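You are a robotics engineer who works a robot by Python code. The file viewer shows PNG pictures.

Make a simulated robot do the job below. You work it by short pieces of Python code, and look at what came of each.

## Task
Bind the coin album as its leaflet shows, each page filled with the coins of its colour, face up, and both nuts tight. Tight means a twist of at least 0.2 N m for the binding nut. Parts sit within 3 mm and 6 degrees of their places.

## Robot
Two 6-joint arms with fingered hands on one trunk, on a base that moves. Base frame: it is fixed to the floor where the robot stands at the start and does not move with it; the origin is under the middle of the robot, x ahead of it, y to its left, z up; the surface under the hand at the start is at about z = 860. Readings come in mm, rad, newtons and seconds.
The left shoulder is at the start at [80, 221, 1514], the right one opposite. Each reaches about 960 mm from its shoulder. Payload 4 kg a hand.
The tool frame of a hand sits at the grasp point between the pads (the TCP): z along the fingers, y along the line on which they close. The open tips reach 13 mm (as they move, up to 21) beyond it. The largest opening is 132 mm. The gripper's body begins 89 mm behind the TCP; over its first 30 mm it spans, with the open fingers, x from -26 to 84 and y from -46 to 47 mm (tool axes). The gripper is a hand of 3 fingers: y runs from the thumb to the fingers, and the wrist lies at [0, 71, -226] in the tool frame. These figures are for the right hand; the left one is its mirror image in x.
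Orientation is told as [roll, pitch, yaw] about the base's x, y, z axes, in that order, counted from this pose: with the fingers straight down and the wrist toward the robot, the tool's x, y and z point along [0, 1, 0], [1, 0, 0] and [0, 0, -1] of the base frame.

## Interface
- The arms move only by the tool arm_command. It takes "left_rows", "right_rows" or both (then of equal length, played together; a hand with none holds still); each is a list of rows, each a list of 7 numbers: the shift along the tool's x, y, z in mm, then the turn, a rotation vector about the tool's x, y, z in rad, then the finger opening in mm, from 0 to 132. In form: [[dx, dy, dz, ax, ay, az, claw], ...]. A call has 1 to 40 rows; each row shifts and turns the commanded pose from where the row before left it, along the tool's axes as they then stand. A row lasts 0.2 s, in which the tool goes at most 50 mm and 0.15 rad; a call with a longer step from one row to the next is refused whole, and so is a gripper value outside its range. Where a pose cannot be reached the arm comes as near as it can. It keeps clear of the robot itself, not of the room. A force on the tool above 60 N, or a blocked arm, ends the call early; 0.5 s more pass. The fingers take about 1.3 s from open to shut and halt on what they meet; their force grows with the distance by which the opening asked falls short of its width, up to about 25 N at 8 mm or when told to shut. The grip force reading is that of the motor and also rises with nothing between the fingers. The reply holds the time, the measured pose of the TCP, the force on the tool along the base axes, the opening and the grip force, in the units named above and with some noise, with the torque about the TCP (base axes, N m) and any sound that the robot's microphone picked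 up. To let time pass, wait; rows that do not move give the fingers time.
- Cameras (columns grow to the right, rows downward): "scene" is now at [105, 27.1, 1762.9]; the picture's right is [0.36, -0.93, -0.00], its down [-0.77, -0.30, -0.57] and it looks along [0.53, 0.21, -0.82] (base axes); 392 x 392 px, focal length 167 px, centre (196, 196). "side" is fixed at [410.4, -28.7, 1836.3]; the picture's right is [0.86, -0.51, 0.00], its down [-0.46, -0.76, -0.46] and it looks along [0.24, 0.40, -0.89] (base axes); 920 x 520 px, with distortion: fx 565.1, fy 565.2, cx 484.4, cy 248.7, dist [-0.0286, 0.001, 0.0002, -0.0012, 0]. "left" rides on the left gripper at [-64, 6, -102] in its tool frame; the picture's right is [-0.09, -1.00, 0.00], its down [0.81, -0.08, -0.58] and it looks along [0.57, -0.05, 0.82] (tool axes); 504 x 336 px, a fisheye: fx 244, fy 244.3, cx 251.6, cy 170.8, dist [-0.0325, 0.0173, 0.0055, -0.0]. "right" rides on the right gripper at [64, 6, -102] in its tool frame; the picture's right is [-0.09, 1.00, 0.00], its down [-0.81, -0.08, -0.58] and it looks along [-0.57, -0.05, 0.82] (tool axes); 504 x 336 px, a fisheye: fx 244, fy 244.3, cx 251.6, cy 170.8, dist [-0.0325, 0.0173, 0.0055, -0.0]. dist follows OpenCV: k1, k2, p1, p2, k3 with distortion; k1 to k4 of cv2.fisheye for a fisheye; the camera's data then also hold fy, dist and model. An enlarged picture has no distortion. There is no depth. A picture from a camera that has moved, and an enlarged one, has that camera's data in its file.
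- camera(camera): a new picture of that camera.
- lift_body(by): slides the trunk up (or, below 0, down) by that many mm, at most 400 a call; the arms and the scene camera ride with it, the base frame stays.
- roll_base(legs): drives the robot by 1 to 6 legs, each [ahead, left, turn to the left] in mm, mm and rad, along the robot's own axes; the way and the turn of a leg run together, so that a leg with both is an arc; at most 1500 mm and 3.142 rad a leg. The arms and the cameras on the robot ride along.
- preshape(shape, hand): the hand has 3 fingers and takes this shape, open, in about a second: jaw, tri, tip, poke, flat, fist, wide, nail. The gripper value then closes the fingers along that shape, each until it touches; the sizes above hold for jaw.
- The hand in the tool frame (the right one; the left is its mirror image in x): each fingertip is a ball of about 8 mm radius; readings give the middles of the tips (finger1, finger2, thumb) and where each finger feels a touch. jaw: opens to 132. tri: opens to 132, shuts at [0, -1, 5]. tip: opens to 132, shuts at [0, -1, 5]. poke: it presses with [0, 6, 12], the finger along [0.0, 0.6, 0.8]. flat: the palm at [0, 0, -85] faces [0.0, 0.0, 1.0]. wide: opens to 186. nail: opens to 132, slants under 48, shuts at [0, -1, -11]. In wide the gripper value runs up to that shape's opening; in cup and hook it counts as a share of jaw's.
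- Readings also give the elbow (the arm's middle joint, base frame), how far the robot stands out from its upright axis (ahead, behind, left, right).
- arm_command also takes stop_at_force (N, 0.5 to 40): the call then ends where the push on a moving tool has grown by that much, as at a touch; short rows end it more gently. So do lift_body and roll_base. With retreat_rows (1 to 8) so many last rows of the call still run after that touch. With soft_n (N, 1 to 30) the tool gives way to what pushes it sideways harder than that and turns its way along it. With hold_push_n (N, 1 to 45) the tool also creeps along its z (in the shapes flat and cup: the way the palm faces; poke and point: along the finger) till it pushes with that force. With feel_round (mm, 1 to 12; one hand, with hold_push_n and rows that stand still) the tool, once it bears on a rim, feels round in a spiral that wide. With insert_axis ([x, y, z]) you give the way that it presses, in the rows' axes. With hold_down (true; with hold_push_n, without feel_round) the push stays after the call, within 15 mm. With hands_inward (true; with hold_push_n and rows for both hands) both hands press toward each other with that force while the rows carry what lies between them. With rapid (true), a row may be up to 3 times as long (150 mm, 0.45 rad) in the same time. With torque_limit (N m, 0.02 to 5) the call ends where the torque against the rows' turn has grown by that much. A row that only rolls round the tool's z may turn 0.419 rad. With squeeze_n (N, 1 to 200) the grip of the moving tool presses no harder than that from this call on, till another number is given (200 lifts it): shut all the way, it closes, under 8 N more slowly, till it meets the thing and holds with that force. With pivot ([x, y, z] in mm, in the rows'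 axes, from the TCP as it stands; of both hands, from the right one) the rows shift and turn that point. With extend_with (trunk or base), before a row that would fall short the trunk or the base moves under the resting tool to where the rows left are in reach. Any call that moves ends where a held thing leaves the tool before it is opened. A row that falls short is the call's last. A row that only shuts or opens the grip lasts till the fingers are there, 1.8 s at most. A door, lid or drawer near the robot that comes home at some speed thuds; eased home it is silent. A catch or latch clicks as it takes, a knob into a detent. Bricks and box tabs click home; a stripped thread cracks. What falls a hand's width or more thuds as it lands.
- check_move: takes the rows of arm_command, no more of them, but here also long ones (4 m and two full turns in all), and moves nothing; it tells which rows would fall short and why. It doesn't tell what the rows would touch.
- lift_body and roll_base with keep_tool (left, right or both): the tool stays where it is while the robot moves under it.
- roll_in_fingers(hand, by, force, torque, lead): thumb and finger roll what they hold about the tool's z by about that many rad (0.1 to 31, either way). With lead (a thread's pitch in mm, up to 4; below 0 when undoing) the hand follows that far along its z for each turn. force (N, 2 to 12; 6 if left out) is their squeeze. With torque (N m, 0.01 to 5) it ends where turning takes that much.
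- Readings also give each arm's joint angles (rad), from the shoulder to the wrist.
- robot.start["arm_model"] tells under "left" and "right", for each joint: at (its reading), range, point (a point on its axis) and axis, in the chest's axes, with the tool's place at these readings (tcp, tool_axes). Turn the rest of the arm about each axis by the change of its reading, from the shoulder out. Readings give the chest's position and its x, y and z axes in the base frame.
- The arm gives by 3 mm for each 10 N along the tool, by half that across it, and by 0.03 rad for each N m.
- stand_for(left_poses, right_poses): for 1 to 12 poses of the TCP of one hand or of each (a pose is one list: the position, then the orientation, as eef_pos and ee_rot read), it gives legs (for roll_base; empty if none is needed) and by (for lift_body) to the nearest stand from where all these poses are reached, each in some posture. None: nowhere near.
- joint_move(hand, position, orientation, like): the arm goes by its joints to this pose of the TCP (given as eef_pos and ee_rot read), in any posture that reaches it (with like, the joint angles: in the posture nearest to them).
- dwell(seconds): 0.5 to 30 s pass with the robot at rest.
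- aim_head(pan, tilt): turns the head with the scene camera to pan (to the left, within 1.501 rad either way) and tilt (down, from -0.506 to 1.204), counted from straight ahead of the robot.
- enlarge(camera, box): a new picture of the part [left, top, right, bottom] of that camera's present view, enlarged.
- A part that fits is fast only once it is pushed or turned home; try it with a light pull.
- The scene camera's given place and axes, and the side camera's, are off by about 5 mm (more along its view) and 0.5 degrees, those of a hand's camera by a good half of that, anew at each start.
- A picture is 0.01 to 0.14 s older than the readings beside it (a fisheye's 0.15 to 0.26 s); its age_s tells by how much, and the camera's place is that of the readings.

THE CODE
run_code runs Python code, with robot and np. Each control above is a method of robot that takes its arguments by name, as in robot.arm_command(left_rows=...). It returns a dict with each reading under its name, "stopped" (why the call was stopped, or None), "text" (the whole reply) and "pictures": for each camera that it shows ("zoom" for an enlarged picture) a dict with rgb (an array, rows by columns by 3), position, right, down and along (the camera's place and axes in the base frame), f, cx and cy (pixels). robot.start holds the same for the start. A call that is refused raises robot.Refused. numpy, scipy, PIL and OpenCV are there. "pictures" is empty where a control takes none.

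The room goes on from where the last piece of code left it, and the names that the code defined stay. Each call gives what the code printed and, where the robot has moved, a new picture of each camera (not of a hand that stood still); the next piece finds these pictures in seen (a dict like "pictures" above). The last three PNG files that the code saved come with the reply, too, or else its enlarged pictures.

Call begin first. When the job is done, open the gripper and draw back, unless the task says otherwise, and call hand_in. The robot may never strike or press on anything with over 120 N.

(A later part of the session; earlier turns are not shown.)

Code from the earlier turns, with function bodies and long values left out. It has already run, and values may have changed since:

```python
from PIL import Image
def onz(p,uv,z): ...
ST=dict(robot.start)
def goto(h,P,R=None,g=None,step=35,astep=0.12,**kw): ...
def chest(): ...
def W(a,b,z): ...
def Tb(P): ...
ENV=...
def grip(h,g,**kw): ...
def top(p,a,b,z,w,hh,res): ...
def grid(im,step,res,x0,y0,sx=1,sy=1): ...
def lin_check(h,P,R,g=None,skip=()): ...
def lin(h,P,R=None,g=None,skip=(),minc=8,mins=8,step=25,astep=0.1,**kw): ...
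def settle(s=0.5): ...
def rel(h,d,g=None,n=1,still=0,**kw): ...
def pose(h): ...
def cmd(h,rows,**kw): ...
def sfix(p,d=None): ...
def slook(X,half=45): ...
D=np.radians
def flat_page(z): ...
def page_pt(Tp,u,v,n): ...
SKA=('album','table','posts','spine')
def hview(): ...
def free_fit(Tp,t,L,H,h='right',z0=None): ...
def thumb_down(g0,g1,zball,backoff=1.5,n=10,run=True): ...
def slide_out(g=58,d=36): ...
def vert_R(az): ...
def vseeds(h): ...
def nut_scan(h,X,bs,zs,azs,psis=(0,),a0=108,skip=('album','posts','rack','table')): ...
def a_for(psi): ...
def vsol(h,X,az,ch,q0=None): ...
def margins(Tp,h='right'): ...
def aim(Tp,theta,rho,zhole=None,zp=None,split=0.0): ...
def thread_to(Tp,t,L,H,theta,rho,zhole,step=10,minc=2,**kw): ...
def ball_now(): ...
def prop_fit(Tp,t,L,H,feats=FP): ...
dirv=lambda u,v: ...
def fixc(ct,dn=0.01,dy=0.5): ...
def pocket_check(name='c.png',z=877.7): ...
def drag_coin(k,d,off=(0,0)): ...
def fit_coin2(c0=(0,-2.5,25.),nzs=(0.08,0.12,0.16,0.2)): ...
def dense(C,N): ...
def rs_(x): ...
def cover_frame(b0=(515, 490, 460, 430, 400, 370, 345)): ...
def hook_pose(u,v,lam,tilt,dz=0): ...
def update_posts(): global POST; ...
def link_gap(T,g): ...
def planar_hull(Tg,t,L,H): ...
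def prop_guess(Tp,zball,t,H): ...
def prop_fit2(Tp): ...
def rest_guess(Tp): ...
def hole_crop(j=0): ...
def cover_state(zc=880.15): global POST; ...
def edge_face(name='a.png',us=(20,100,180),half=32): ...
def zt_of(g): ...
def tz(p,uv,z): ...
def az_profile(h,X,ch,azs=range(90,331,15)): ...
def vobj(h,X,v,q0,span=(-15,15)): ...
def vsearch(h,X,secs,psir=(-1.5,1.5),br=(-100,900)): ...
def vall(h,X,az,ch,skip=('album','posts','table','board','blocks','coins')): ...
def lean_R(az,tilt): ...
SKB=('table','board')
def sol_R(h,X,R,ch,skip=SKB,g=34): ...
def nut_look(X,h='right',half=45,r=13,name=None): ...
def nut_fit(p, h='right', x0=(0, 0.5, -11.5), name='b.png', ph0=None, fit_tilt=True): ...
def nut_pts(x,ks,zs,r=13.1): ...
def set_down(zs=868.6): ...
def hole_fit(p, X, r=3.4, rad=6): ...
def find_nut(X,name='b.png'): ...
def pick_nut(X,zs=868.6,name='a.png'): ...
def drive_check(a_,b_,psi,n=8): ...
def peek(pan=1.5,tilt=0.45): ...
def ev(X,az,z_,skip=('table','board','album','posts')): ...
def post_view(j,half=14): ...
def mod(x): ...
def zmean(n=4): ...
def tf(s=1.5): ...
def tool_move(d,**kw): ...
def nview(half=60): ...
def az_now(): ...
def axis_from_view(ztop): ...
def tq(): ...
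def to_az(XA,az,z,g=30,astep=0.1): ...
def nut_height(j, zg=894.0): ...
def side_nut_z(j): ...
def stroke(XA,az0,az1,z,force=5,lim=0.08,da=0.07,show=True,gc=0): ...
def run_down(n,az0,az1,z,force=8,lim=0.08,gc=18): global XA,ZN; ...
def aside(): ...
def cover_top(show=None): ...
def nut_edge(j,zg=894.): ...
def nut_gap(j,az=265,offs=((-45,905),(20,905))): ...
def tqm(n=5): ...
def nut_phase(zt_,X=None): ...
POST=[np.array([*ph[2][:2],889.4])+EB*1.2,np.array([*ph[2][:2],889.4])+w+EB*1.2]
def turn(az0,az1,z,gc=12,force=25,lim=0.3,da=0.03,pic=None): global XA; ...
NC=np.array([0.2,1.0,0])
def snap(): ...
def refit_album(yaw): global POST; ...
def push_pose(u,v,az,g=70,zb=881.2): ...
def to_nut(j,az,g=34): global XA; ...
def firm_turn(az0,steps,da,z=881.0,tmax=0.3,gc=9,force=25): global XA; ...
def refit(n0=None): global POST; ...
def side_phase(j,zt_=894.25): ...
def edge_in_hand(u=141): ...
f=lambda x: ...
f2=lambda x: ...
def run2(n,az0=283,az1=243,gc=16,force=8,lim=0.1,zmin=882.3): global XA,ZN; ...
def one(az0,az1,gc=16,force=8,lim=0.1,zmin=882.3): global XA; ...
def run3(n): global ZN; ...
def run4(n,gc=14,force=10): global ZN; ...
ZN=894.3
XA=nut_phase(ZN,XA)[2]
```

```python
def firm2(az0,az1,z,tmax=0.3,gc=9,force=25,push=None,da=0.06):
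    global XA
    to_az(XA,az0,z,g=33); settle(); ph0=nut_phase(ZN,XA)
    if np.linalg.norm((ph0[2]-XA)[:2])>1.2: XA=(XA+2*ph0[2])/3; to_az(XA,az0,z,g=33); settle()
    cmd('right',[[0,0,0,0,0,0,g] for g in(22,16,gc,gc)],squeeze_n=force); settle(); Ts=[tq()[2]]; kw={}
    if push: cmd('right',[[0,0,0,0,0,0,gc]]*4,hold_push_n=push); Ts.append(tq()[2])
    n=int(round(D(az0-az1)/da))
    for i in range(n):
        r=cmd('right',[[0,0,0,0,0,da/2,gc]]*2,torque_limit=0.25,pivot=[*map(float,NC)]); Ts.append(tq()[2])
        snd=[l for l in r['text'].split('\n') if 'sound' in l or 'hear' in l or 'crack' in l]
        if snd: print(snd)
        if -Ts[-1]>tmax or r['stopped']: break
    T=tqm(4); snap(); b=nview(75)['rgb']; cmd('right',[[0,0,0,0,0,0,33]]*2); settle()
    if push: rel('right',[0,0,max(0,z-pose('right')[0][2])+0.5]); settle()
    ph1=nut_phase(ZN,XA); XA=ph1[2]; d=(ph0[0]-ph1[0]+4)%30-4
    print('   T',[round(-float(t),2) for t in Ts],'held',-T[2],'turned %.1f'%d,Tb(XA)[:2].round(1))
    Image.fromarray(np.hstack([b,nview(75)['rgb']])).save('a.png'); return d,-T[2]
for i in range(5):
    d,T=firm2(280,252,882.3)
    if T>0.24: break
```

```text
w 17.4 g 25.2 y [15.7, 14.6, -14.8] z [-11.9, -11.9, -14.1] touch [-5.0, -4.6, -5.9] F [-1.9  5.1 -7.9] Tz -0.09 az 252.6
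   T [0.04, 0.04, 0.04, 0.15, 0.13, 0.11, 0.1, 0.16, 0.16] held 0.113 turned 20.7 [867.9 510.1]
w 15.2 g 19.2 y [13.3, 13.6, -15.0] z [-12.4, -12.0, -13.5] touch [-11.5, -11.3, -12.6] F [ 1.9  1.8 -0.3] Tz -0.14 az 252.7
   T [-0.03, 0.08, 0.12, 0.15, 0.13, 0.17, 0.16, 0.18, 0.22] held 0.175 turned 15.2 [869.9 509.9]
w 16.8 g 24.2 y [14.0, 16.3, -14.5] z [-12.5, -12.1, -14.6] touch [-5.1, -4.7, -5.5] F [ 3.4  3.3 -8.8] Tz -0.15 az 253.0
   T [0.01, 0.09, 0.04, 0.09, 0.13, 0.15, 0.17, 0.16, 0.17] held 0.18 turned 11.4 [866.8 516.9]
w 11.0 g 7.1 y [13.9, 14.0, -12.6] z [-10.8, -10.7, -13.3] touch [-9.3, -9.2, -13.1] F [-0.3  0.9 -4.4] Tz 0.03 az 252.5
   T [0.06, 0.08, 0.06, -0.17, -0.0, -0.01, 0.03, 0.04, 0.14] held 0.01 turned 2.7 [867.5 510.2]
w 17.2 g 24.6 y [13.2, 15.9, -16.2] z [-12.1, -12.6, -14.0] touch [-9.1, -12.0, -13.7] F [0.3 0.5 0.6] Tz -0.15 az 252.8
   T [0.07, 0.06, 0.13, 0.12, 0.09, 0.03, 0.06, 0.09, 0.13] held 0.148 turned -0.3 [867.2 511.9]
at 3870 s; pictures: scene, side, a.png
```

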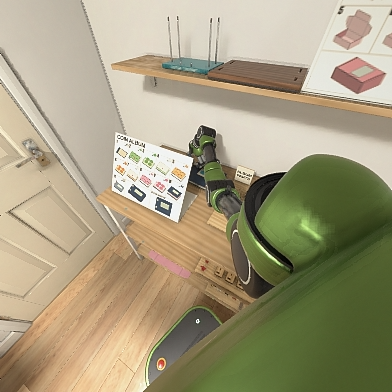

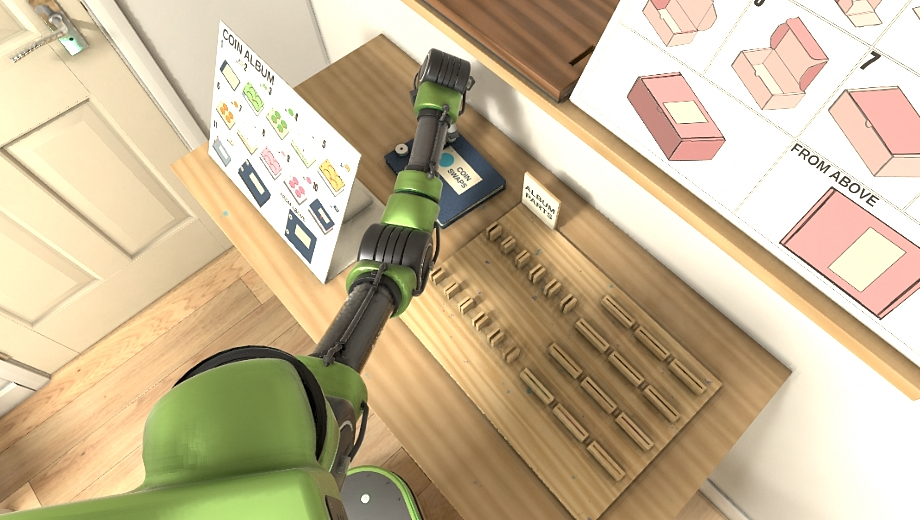

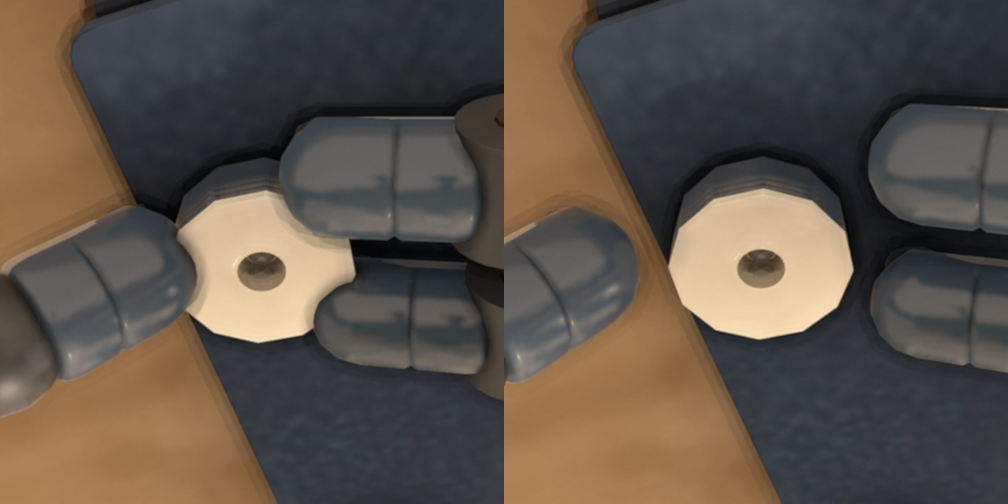

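```python
d,T=firm2(280,252,884.0,push=20)
```

```text
w 18.0 g 25.2 y [16.3, 17.4, -14.0] z [-10.9, -10.8, -15.7] touch [-3.8, -4.3, -7.5] F [ -0.4   2.7 -18.4] Tz -0.24 az 252.6
   T [0.02, -0.02, 0.24, 0.23, 0.22, 0.19, 0.25, 0.19, 0.23, 0.24] held 0.24 turned 24.4 [866.2 516. ]
at 3890 s; pictures: scene, right, side, a.png
```

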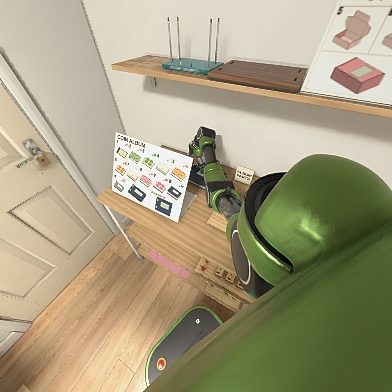

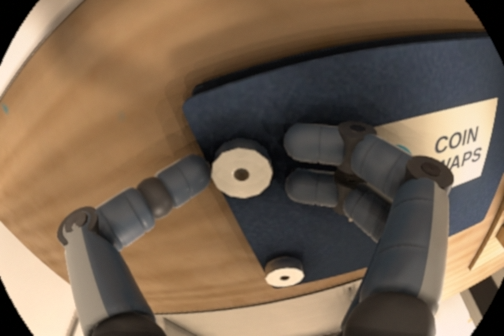

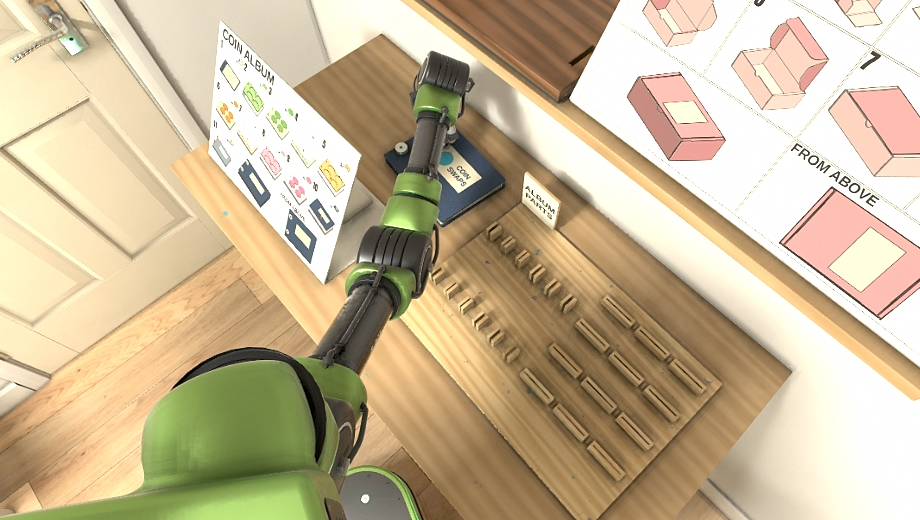

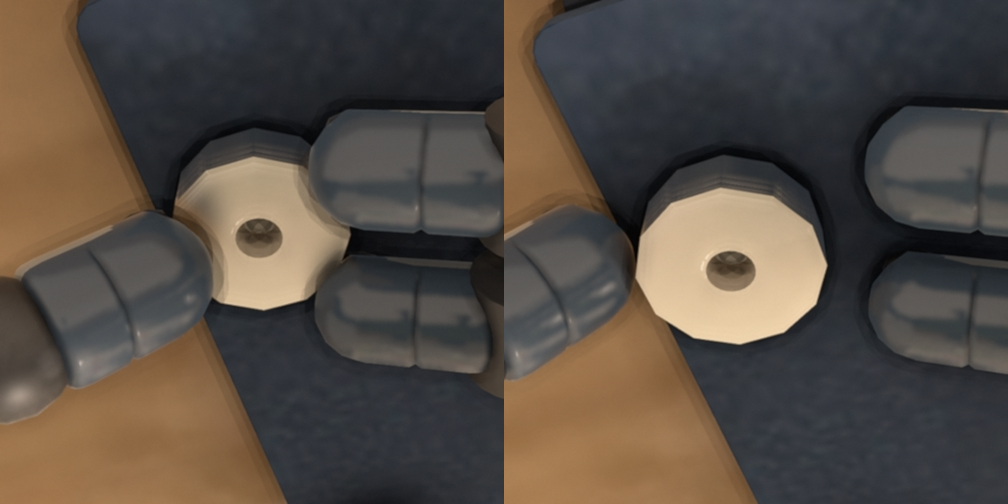

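```python
def firm3(az0,az1,z=884.0,tmax=0.32,gc=9,force=25,push=20,da=0.06):
    global XA
    P,R=pose('right')
    if P[2]<z-0.5: rel('right',[0,0,z-P[2]])
    grip('right',36); settle(); XA=nut_phase(ZN,XA)[2]
    to_az(XA,az0,z,g=35); settle(); ph0=nut_phase(ZN,XA)
    if np.linalg.norm((ph0[2]-XA)[:2])>1.2: XA=(XA+2*ph0[2])/3; to_az(XA,az0,z,g=35); settle()
    cmd('right',[[0,0,0,0,0,0,g] for g in(22,16,gc,gc)],squeeze_n=force); settle(); Ts=[tq()[2]]
    cmd('right',[[0,0,0,0,0,0,gc]]*4,hold_push_n=push); Ts.append(tq()[2]); snap()
    n=int(round(D(az0-az1)/da))
    for i in range(n):
        r=cmd('right',[[0,0,0,0,0,da/2,gc]]*2,torque_limit=0.3,pivot=[*map(float,NC)]); Ts.append(tq()[2])
        snd=[l for l in r['text'].split('\n') if 'sound' in l or 'hear' in l or 'crack' in l]
        if snd: print(snd)
        if -np.mean(Ts[-2:])>tmax or r['stopped']: break
    T=tqm(4); snap(); b=nview(75)['rgb']; az=az_now(); Fz=-tf(0.5)[2]
    rel('right',[0,0,max(0,Fz-3)*0.3],n=3); settle(); cmd('right',[[0,0,0,0,0,0,g] for g in(22,35,35)]); settle(); zz=ST['right_eef_pos'][2]
    ph1=nut_phase(ZN,XA); XA=ph1[2]; d=(ph0[0]-ph1[0]+2)%30-2
    print('   T',[round(-float(t),2) for t in Ts],'held',-T[2],'hand %.1f nut %.1f'%(az0-az,d),Tb(XA)[:2].round(1),'z',zz)
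    Image.fromarray(np.hstack([b,nview(75)['rgb']])).save('a.png'); return d,-T[2]
for i in range(2):
    d,T=firm3(278,254)
    if T>0.3: break
```

```text
w 19.6 g 25.1 y [17.9, 16.3, -13.3] z [-12.1, -11.7, -15.7] touch [-5.3, -4.9, -7.4] F [ -1.7   2.4 -18.1] Tz 0.02 az 277.8
w 19.6 g 25.1 y [17.9, 16.3, -13.2] z [-12.1, -11.7, -16.9] touch [-4.2, -5.4, -7.6] F [  2.2   2.1 -16.7] Tz -0.31 az 254.5
   T [-0.04, -0.06, 0.09, 0.23, 0.25, 0.27, 0.26, 0.29, 0.32] held 0.285 hand 23.5 nut 18.0 [867.6 518.2] z 885.2
w 12.9 g 12.8 y [15.9, 8.3, -9.8] z [-12.6, -13.9, -15.5] touch None F [  0.8   1.4 -15.7] Tz -0.06 az 277.8
STOPPED stopped in row 2 (right hand): the torque grew by the amount asked; the commanded pose is now the measured one
w 11.3 g 7.7 y [16.9, 8.7, -10.6] z [-10.6, -13.2, -14.1] touch [-10.1, None, -11.6] F [ 1.2  2.1 -5.6] Tz -0.26 az 277.8
   T [0.04, 0.31, 0.34] held 0.108 hand 0.2 nut 10.5 [864.2 521.1] z 877.9
at 3930 s; pictures: scene, right, side, a.png
```

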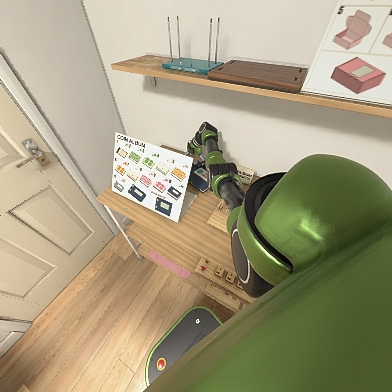

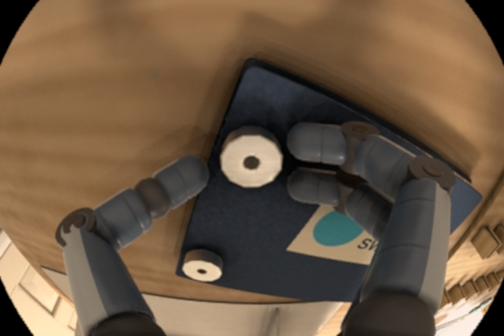

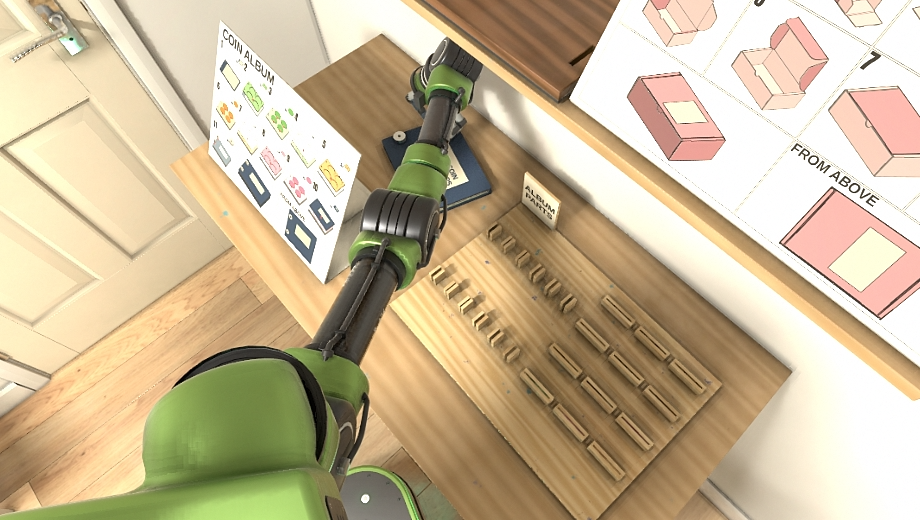

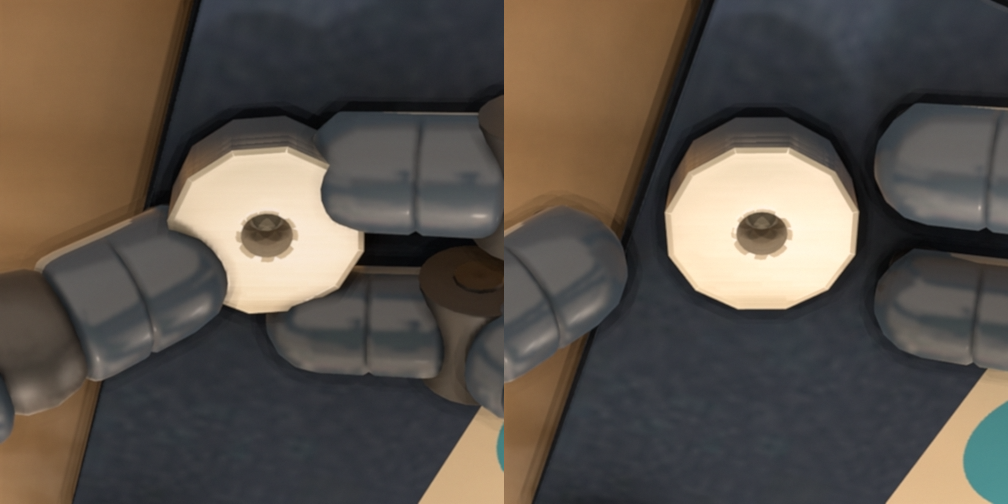

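```python
rel('right',[0,0,12],n=2); settle(); snap()
P,R=pose('right'); print(lin('right',[*P[:2],932],vert_R(262),35,skip=SKA,step=10))
print(lin('right',W(790,330,935),vert_R(252),35,skip=SKB,step=20)); print(lin('right',W(770,240,935),vert_R(245),35,skip=SKB,step=20)); print(lin('right',W(800,130,930),vert_R(236),35,skip=SKB,step=20)); settle()
pf=slook(W(810,450,880),70); Image.fromarray(pf['rgb']).resize((1610,907),Image.BICUBIC).save('b.png')
```

```text
w 35.2 g 0.0 y [25.6, 25.0, -27.4] z [-10.4, -11.0, -11.4] touch None F [0.  0.1 0.2] Tz -0.03 az 277.6
((32.0, 'wall'), 429.7, 0.64)
((23.0, 'posts'), 418.2, 0.24)
((27.2, 'blocks'), 415.5, 0.15)
((22.9, 'blocks'), 416.3, 0.14)
at 3939 s; pictures: scene, right, side, b.png
```

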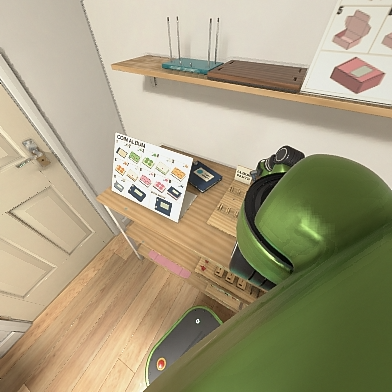

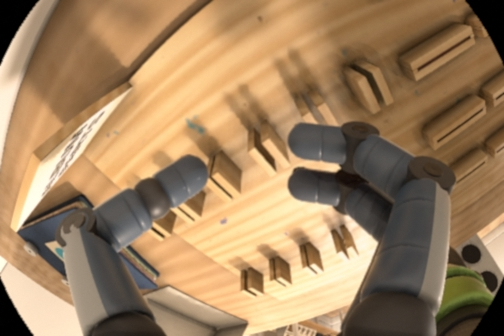

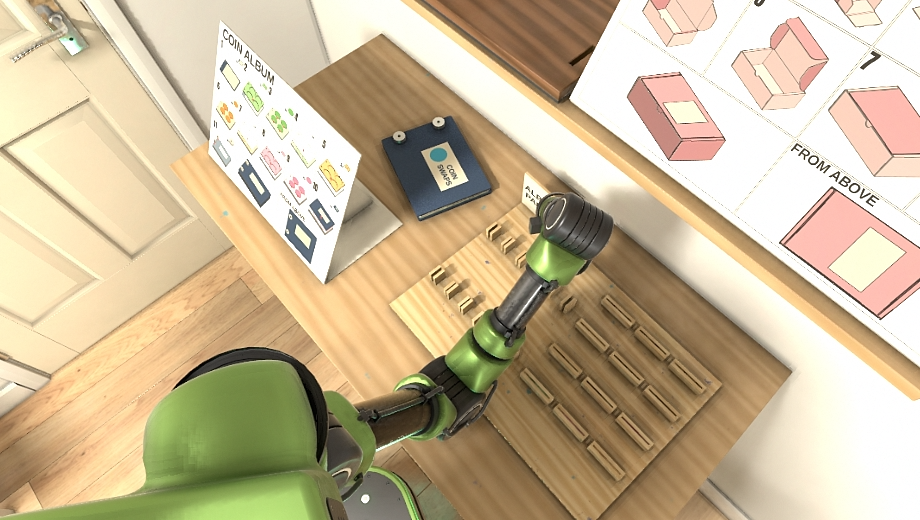

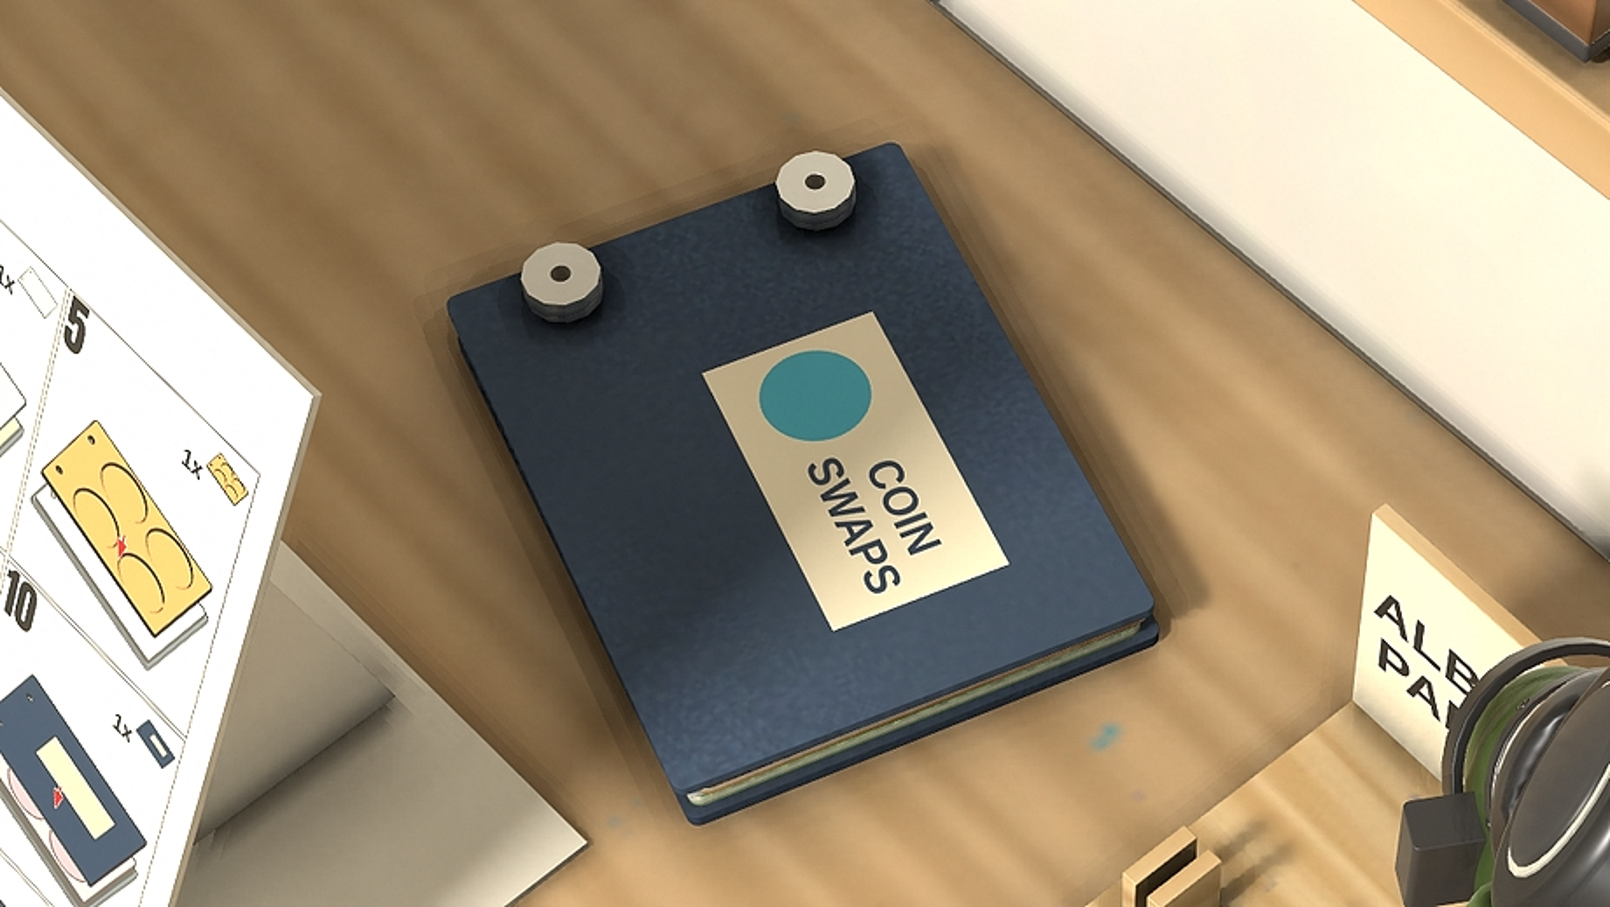

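```python
def refit2(guess=None):
    global POST
    out=[]
    for j in(0,1):
        X=np.array([*(POST[j] if guess is None else guess[j])[:2],894.15]); Y,s=hole_fit(slook(X,16),X,rad=9); Y,s=hole_fit(slook(Y,12),Y,rad=2); out.append(np.array([*Y[:2],889.4]))
    POST=out; w=Tb(POST[1]-POST[0]); print(Tb(np.array(POST)).round(1).tolist(),'spacing %.2f yaw %.2f'%(np.linalg.norm(w),np.degrees(np.arctan2(w[1],w[0]))),'centre',Tb(page_pt(flat_page(860),100,0,0)).round(1))
refit2([onz(pf,np.array(u_)/1.75,894.15)[0] for u_ in((561.,274.),(815.,182.))]); cover_top(); side_phase(0); side_phase(1)
p0=sfix(robot.start['pictures']['side']) if 'pictures' in robot.start else None
im0=top(p0,815,440,863.5,640,640,0.5); im1=top(sfix(robot.camera(camera='side')['pictures']['side']),815,440,863.5,640,640,0.5)
Image.fromarray(np.hstack([grid(im0,50,0.5,-440,-815),grid(im1,50,0.5,-440,-815)])).save('a.png')
```

```text
[[793.7, 553.0, 889.4], [879.2, 524.2, 889.4]] spacing 90.21 yaw -18.59 centre [808.4 455.2 860. ]
far edge offset: at holes -1.32, middle -1.62, fore -1.97; turn -0.19 deg (rms 0.62) | hinge offset 1.29 turn -0.49
phase 26.3 on album 14.9
phase 17.6 on album 6.2
at 3939 s; pictures: a.png
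```

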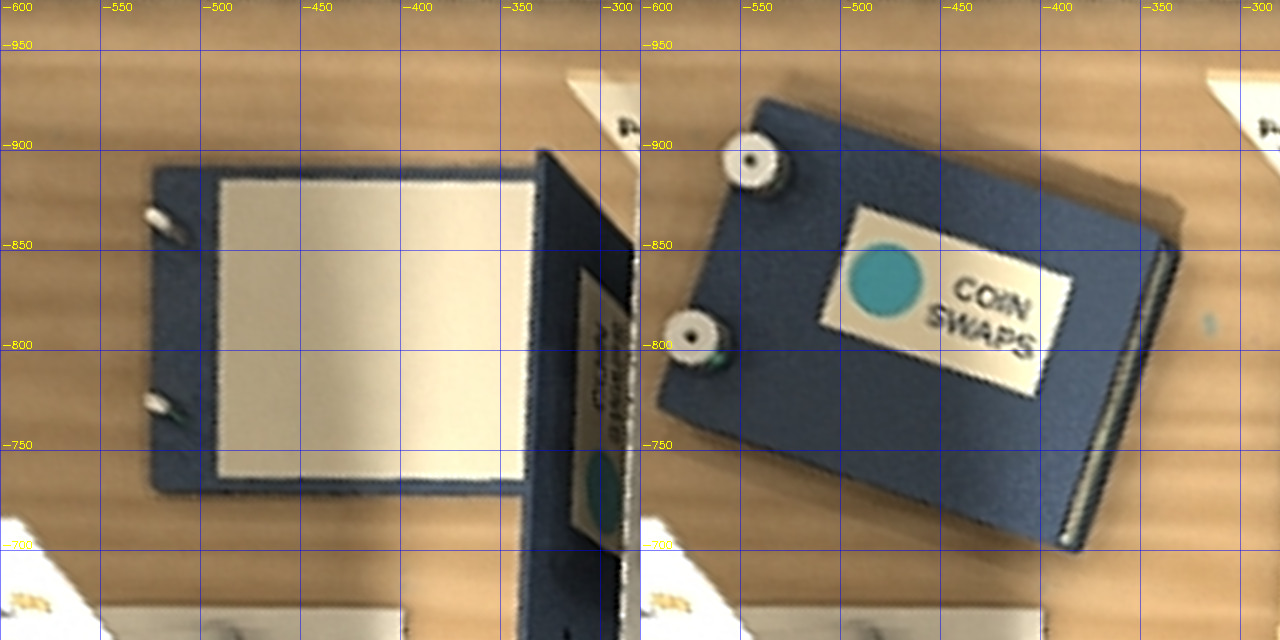

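```python
ENV['posts']=([755,490,860],[895,570,896]); ENV['album']=([700,305,850],[925,580,884]); ZN=894.3
cp,cR=chest()
for X in(np.array([*POST[0][:2],883.5]),W(780,530,883.5),W(770,512,883.5)): print(' '.join('%d:%s'%(az,ev(X,az,cp[2])) for az in(255,265,275,285,295)))
print(lin('right',W(770,240,935),vert_R(245),35,skip=SKB,step=20))
to_nut(0,275); to_az(XA,275,883.0,g=33); settle()
cmd('right',[[0,0,0,0,0,0,17]]*2,squeeze_n=8); snap()
R=pose('right')[1]; P=pose('right')[0]; Pg=W(770,511,P[2])-R@NC; print(lin_check('right',Pg,vert_R(280),17,SKA))
goto('right',Pg,vert_R(280),17,step=2,astep=0.02,stop_at_force=6); snap()
cmd('right',[[0,0,0,0,0,0,35]]*2); settle(); ph=nut_phase(ZN); XA=ph[2]; print(ph[:2],Tb(XA))
```

```text
255:0.42/lea16 265:0.60/lea21 275:0.57/lea25 285:0.50/lea26 295:0.43/lea25
255:0.41/lea26 265:0.56/lea30 275:0.50/lea34 285:0.43/lea36 295:0.35/lea37
255:0.40/lea34 265:0.52/lea40 275:0.45/lea43 285:0.38/lea44 295:0.30/lea45
((23.5, 'blocks'), 415.6, 0.14)
(26.4, 0.015) [793.677 551.85  894.3  ]
w 18.1 g 3.8 y [17.2, 17.6, -16.3] z [-10.7, -11.3, -11.9] touch [-6.9, -8.4, -11.7] F [ 0.2 -1.   0.4] Tz 0.02 az 275.1
((30.9, 'leaflet'), 415.4, 0.42)
w 18.6 g 4.9 y [17.2, 17.6, -18.0] z [-10.7, -11.3, -11.2] touch [-7.2, -11.2, -11.1] F [ 1.  -2.  -0.5] Tz 0.02 az 279.9
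(4.1, 0.015) [770.365 512.602 894.3  ]
at 3959 s; pictures: scene, right, side, 4649_zoom.png, 4658_zoom.png
```

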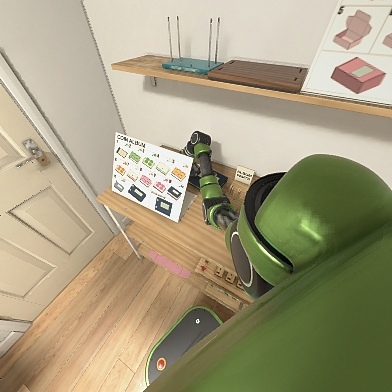

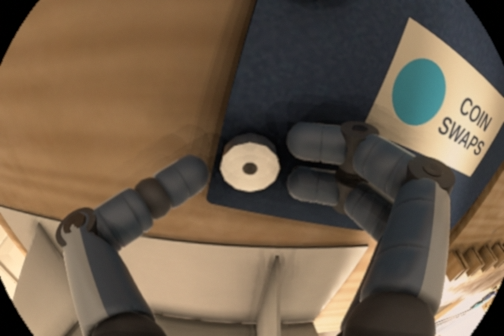

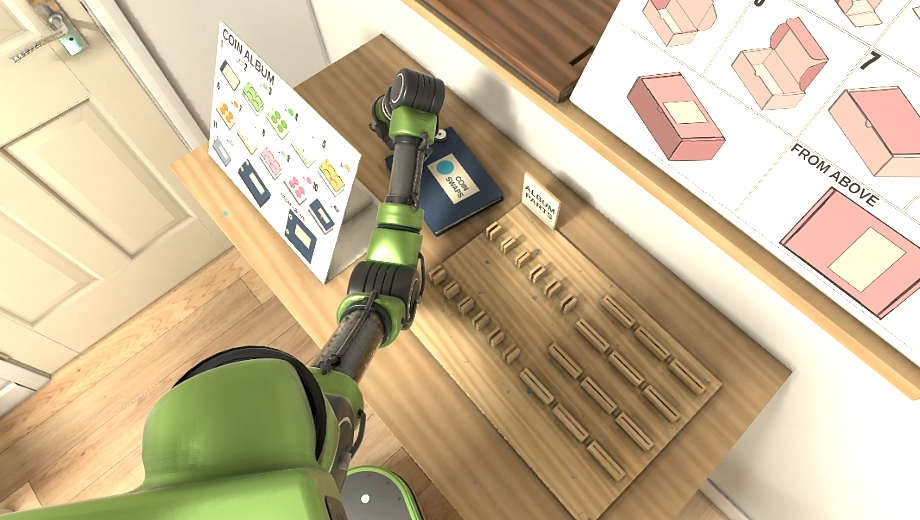

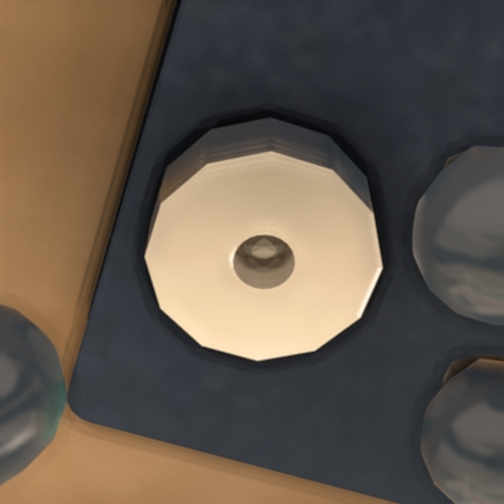

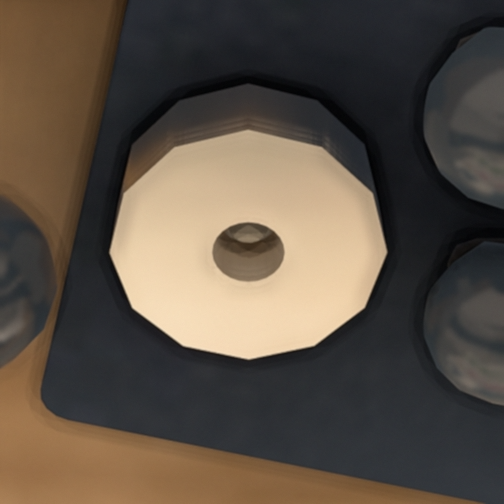

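```python
import inspect
r=settle(); print(r['text']); print(Tb(pose('right')[0]),az_now())
snap(); Image.fromarray(nview(75)['rgb']).save('a.png')
```

```text
t: 3959.4
left_eef_pos: [-461.2, 652.3, 1259.4]
left_ee_rot: [-1.541, 0.117, -2.797]
left_contact_force: [0.4, -0.3, -0.2]
left_mean force: [-0.13, -0.24, 0.46]
left_wrist_torque: [0.03, -0.01, -0.02]
left_width: 30.3
left_gripper_force: 0.1
left_shape: jaw
left_fingertips: [[-12.6, 23.0, 5.0], [11.9, 22.8, 5.3], [0.4, -24.7, 3.7]]
left_joint angles: [1.004, 0.506, 0.0, 2.253, 1.299, -1.407, 1.311]
left_elbow: [-324.5, 313.5, 957.8]
right_eef_pos: [634.1, 674.1, 883.5]
right_ee_rot: [0.003, -0.004, -1.17]
right_contact_force: [0.0, -0.3, 0.2]
right_mean force: [0.3, -0.09, 0.2]
right_wrist_torque: [0.01, -0.02, 0.01]
right_width: 35.0
right_gripper_force: 0.1
right_shape: nail
right_fingertips: [[12.2, 24.1, -10.8], [-11.7, 25.3, -9.7], [0.6, -26.8, -11.6]]
right_joint angles: [0.578, 0.716, 0.0, 1.269, 0.6, -1.599, 2.203]
right_elbow: [455.9, 350.7, 1009.4]
trunk travel left (down, up): [-518.0, 322.0]
robot x, y, heading: [53.1, 77.2, 1.477]
stands out: [725.0, 290.0, 615.0, 613.0]
chest position: [56.4, 81.8, 1266.4]
chest axes: [[0.0981, 0.9952, -0.0026], [-0.9952, 0.0981, 0.0], [0.0002, 0.0025, 1.0]]
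head pan, tilt: [-0.75, 0.852]
stops so far: 1
[769.896 512.952 883.102] 279.9
w 35.0 g 0.0 y [24.1, 25.3, -26.8] z [-10.8, -9.7, -11.6] touch None F [-0.  -0.3  0.1] Tz -0.04 az 279.9
at 3960 s; pictures: scene, side, a.png
```

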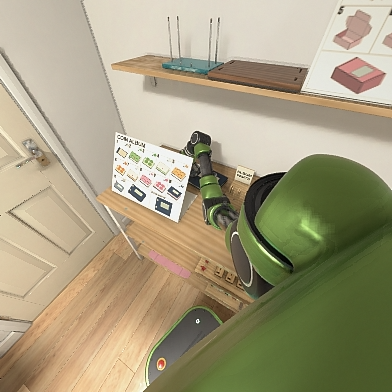

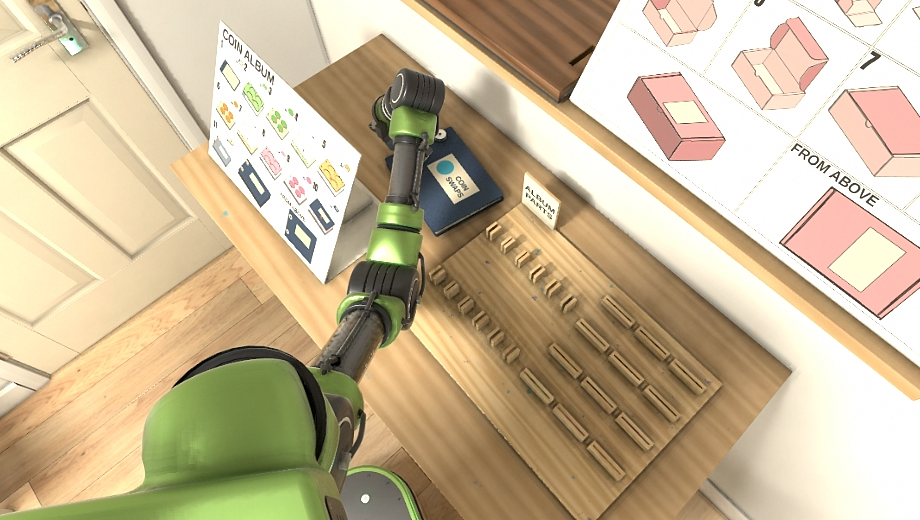

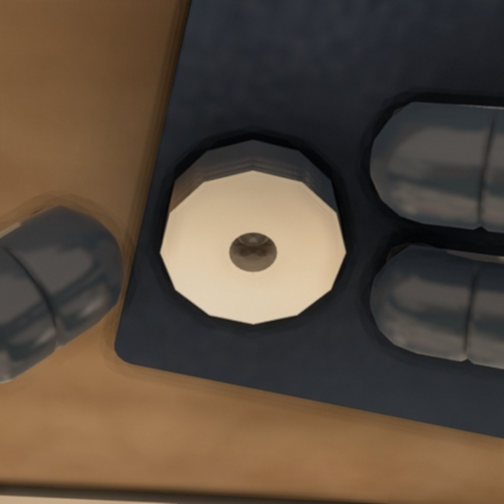

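```python
def close4(az0,z=885.0,gc=9,force=25):
    global XA,PH0
    P,R=pose('right')
    if P[2]<z-0.5: rel('right',[0,0,z-P[2]])
    grip('right',36); settle(); XA=nut_phase(ZN,XA)[2]
    to_az(XA,az0,z,g=35); settle(); PH0=nut_phase(ZN,XA)
    if np.linalg.norm((PH0[2]-XA)[:2])>1.2: XA=(XA+2*PH0[2])/3; to_az(XA,az0,z,g=35); settle(); PH0=nut_phase(ZN,XA)
    print('phase',PH0[:2],Tb(PH0[2]).round(1),'TCP',Tb(zmean(3)).round(1))
    cmd('right',[[0,0,0,0,0,0,g] for g in(22,16,gc,gc)],squeeze_n=force); settle(); snap(); print(Tb(zmean(3)).round(1))
    Image.fromarray(nview(75)['rgb']).save('a.png')
close4(284)
```

```text
phase (4.0, 0.012) [770.5 512.8 894.3] TCP [769.1 512.7 885.1]
w 16.0 g 17.2 y [15.9, 15.9, -14.7] z [-11.6, -11.5, -14.7] touch [-3.8, -4.2, -7.1] F [-0.   0.7 -3.7] Tz 0.03 az 283.9
[769.7 514.  886.2]
at 3969 s; pictures: scene, right, side, a.png
```

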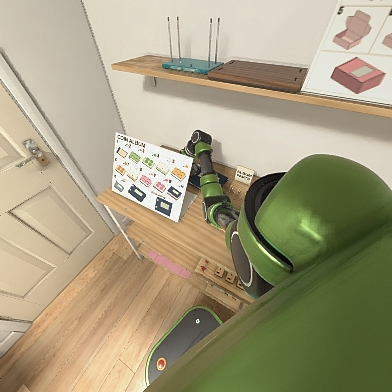

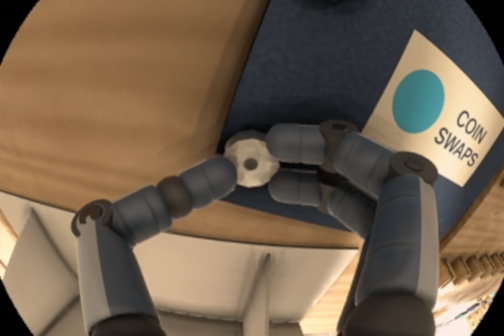

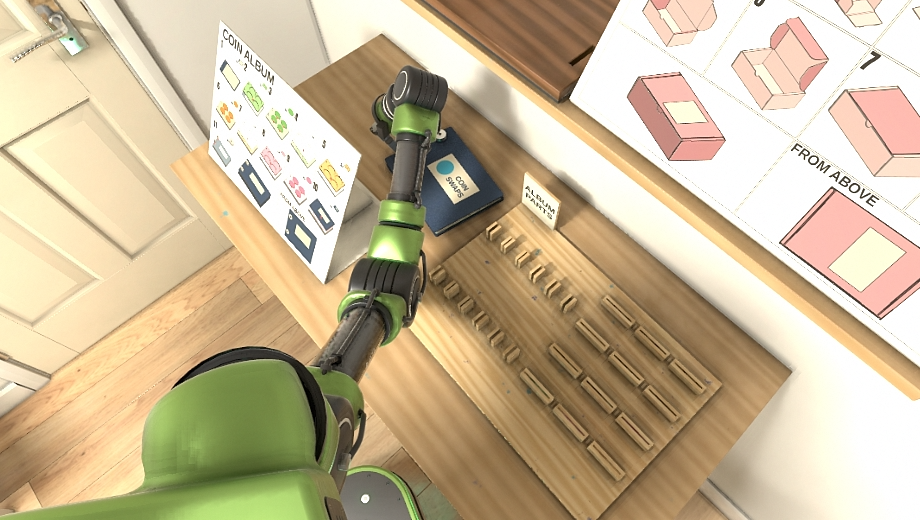

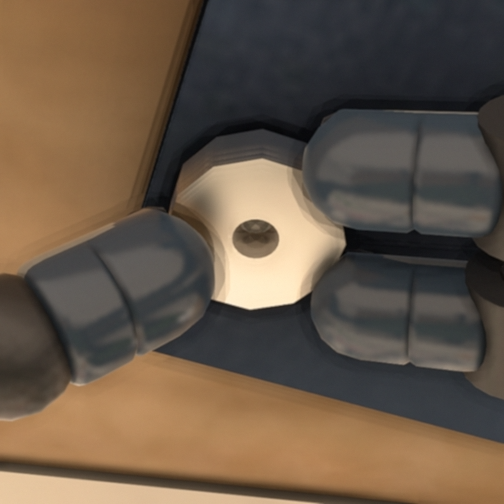

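```python
def push4(F=17,zmin=882.6,nmax=8):
    for i in range(nmax):
        r=settle(1.0); Fz=r['right_mean force'][2]; z=zmean(2)[2]; t=[None if x is None else x[2] for x in (ST.get('right_touch') or [])]
        print('  Fz %.1f z %.1f w %.1f'%(Fz,z,ST['right_width']),t)
        if Fz>F or z<zmin or ST['right_width']<13.5: break
        rel('right',[0,0,-1.0])
push4(); snap(); Image.fromarray(nview(75)['rgb']).save('a.png')
```

```text
Fz 3.6 z 886.2 w 16.1 [-3.7, -4.2, -6.0]
  Fz 5.2 z 886.2 w 16.2 [-3.0, -4.0, -6.2]
  Fz 7.0 z 886.1 w 16.2 [-3.6, -3.7, -6.4]
  Fz 8.8 z 886.1 w 16.3 [-3.3, -3.4, -5.8]
  Fz 10.6 z 886.0 w 16.8 [-3.9, -3.8, -6.5]
  Fz 12.0 z 886.0 w 16.2 [-4.6, -3.3, -7.3]
  Fz 13.7 z 886.7 w 16.3 [-4.6, -3.7, -6.8]
  Fz 15.6 z 886.6 w 16.5 [-3.6, -3.4, -7.3]
w 16.7 g 23.8 y [16.7, 15.9, -13.0] z [-10.7, -11.5, -14.9] touch [-4.2, -4.3, -7.0] F [  0.2   2.8 -17.2] Tz 0.04 az 283.7
at 3989 s; pictures: scene, side, a.png
```

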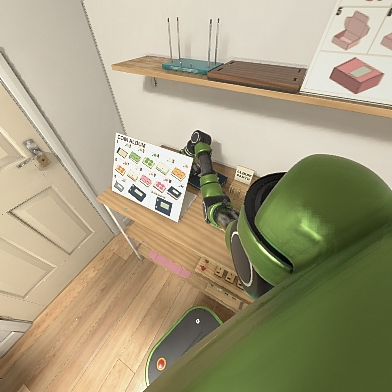

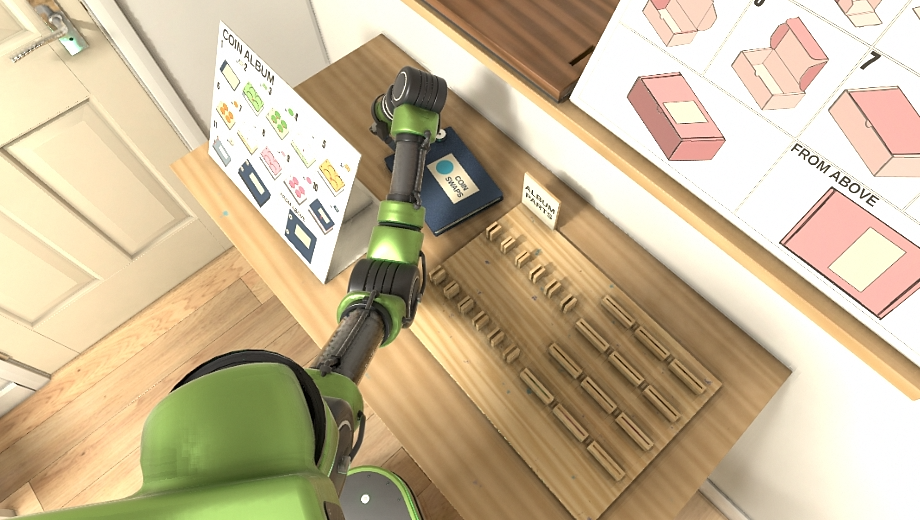

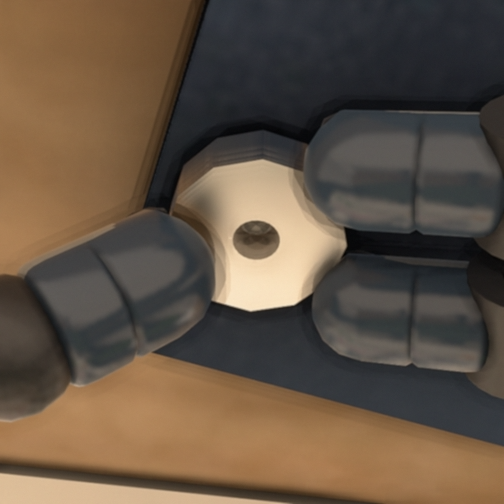

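```python
def turn4(n=7,tmax=0.32,da=0.06,gc=9):
    global AZ0
    AZ0=az_now(); T0=tqm(3)[2]; Ts=[T0]
    for i in range(n):
        r=cmd('right',[[0,0,0,0,0,da/2,gc]]*2,torque_limit=0.3,pivot=[*map(float,NC)]); Ts.append(tq()[2])
        snd=[l for l in r['text'].split('\n') if 'sound' in l or 'hear' in l or 'crack' in l]
        t=[None if x is None else x[2] for x in (ST.get('right_touch') or [])]
        print('  az',az_now(),'T %.2f'%-Ts[-1],'F',r['right_contact_force'],'z',r['right_eef_pos'][2],'w',r['right_width'],t,snd)
        if -np.mean(Ts[-2:])>tmax or r['stopped'] or snd or r['right_width']<13.5 or r['right_eef_pos'][2]<882.3: break
    print('T0',-T0,'held',-tqm(4)[2]); snap()
def open4():
    global XA
    b=nview(75)['rgb']; az=az_now(); Fz=-tf(1.0)[2]
    for k in range(3):
        if Fz<5: break
        rel('right',[0,0,max(0,Fz-3)*0.45],n=3); settle(); Fz=-tf(1.0)[2]
    cmd('right',[[0,0,0,0,0,0,g] for g in(22,35,35)]); settle(); zz=ST['right_eef_pos'][2]
    ph1=nut_phase(ZN,XA); XA=ph1[2]; d=(PH0[0]-ph1[0]+2)%30-2
    print('hand %.1f nut %.1f'%(AZ0-az,d),ph1[:2],Tb(XA)[:2].round(1),'z',zz)
    Image.fromarray(np.hstack([b,nview(75)['rgb']])).save('a.png')
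turn4(); open4()
```

```text
az 280.8 T 0.12 F [-1.1, -3.7, 16.8] z 885.6 w 16.7 [-4.0, -2.8, -7.2] []
  az 277.4 T 0.15 F [-0.8, -0.1, 16.9] z 885.6 w 16.8 [-4.5, -4.1, -7.1] []
  az 273.8 T 0.15 F [0.6, 0.5, 16.3] z 885.5 w 17.1 [-4.3, -4.8, -7.3] []
  az 270.6 T 0.16 F [-0.7, -1.0, 15.8] z 885.5 w 17.2 [-3.6, -4.3, -6.8] []
  az 267.1 T 0.20 F [0.2, -0.8, 17.2] z 885.1 w 17.1 [-4.1, -3.1, -7.3] []
  az 263.9 T 0.38 F [2.6, 1.4, 15.7] z 886.8 w 17.1 [-4.5, -4.2, -7.0] []
  az 260.6 T 0.38 F [3.0, 1.6, 17.1] z 886.8 w 17.5 [-4.1, -4.1, -7.1] []
T0 -0.037 held 0.39
w 17.5 g 25.3 y [16.0, 16.4, -13.0] z [-11.1, -11.0, -16.0] touch [-3.6, -3.9, -7.2] F [  2.7  -1.3 -17.2] Tz -0.36 az 260.5
hand 23.2 nut 15.6 (18.4, 0.012) [768.6 515.2] z 887.7
at 4009 s; pictures: scene, right, side, a.png
```

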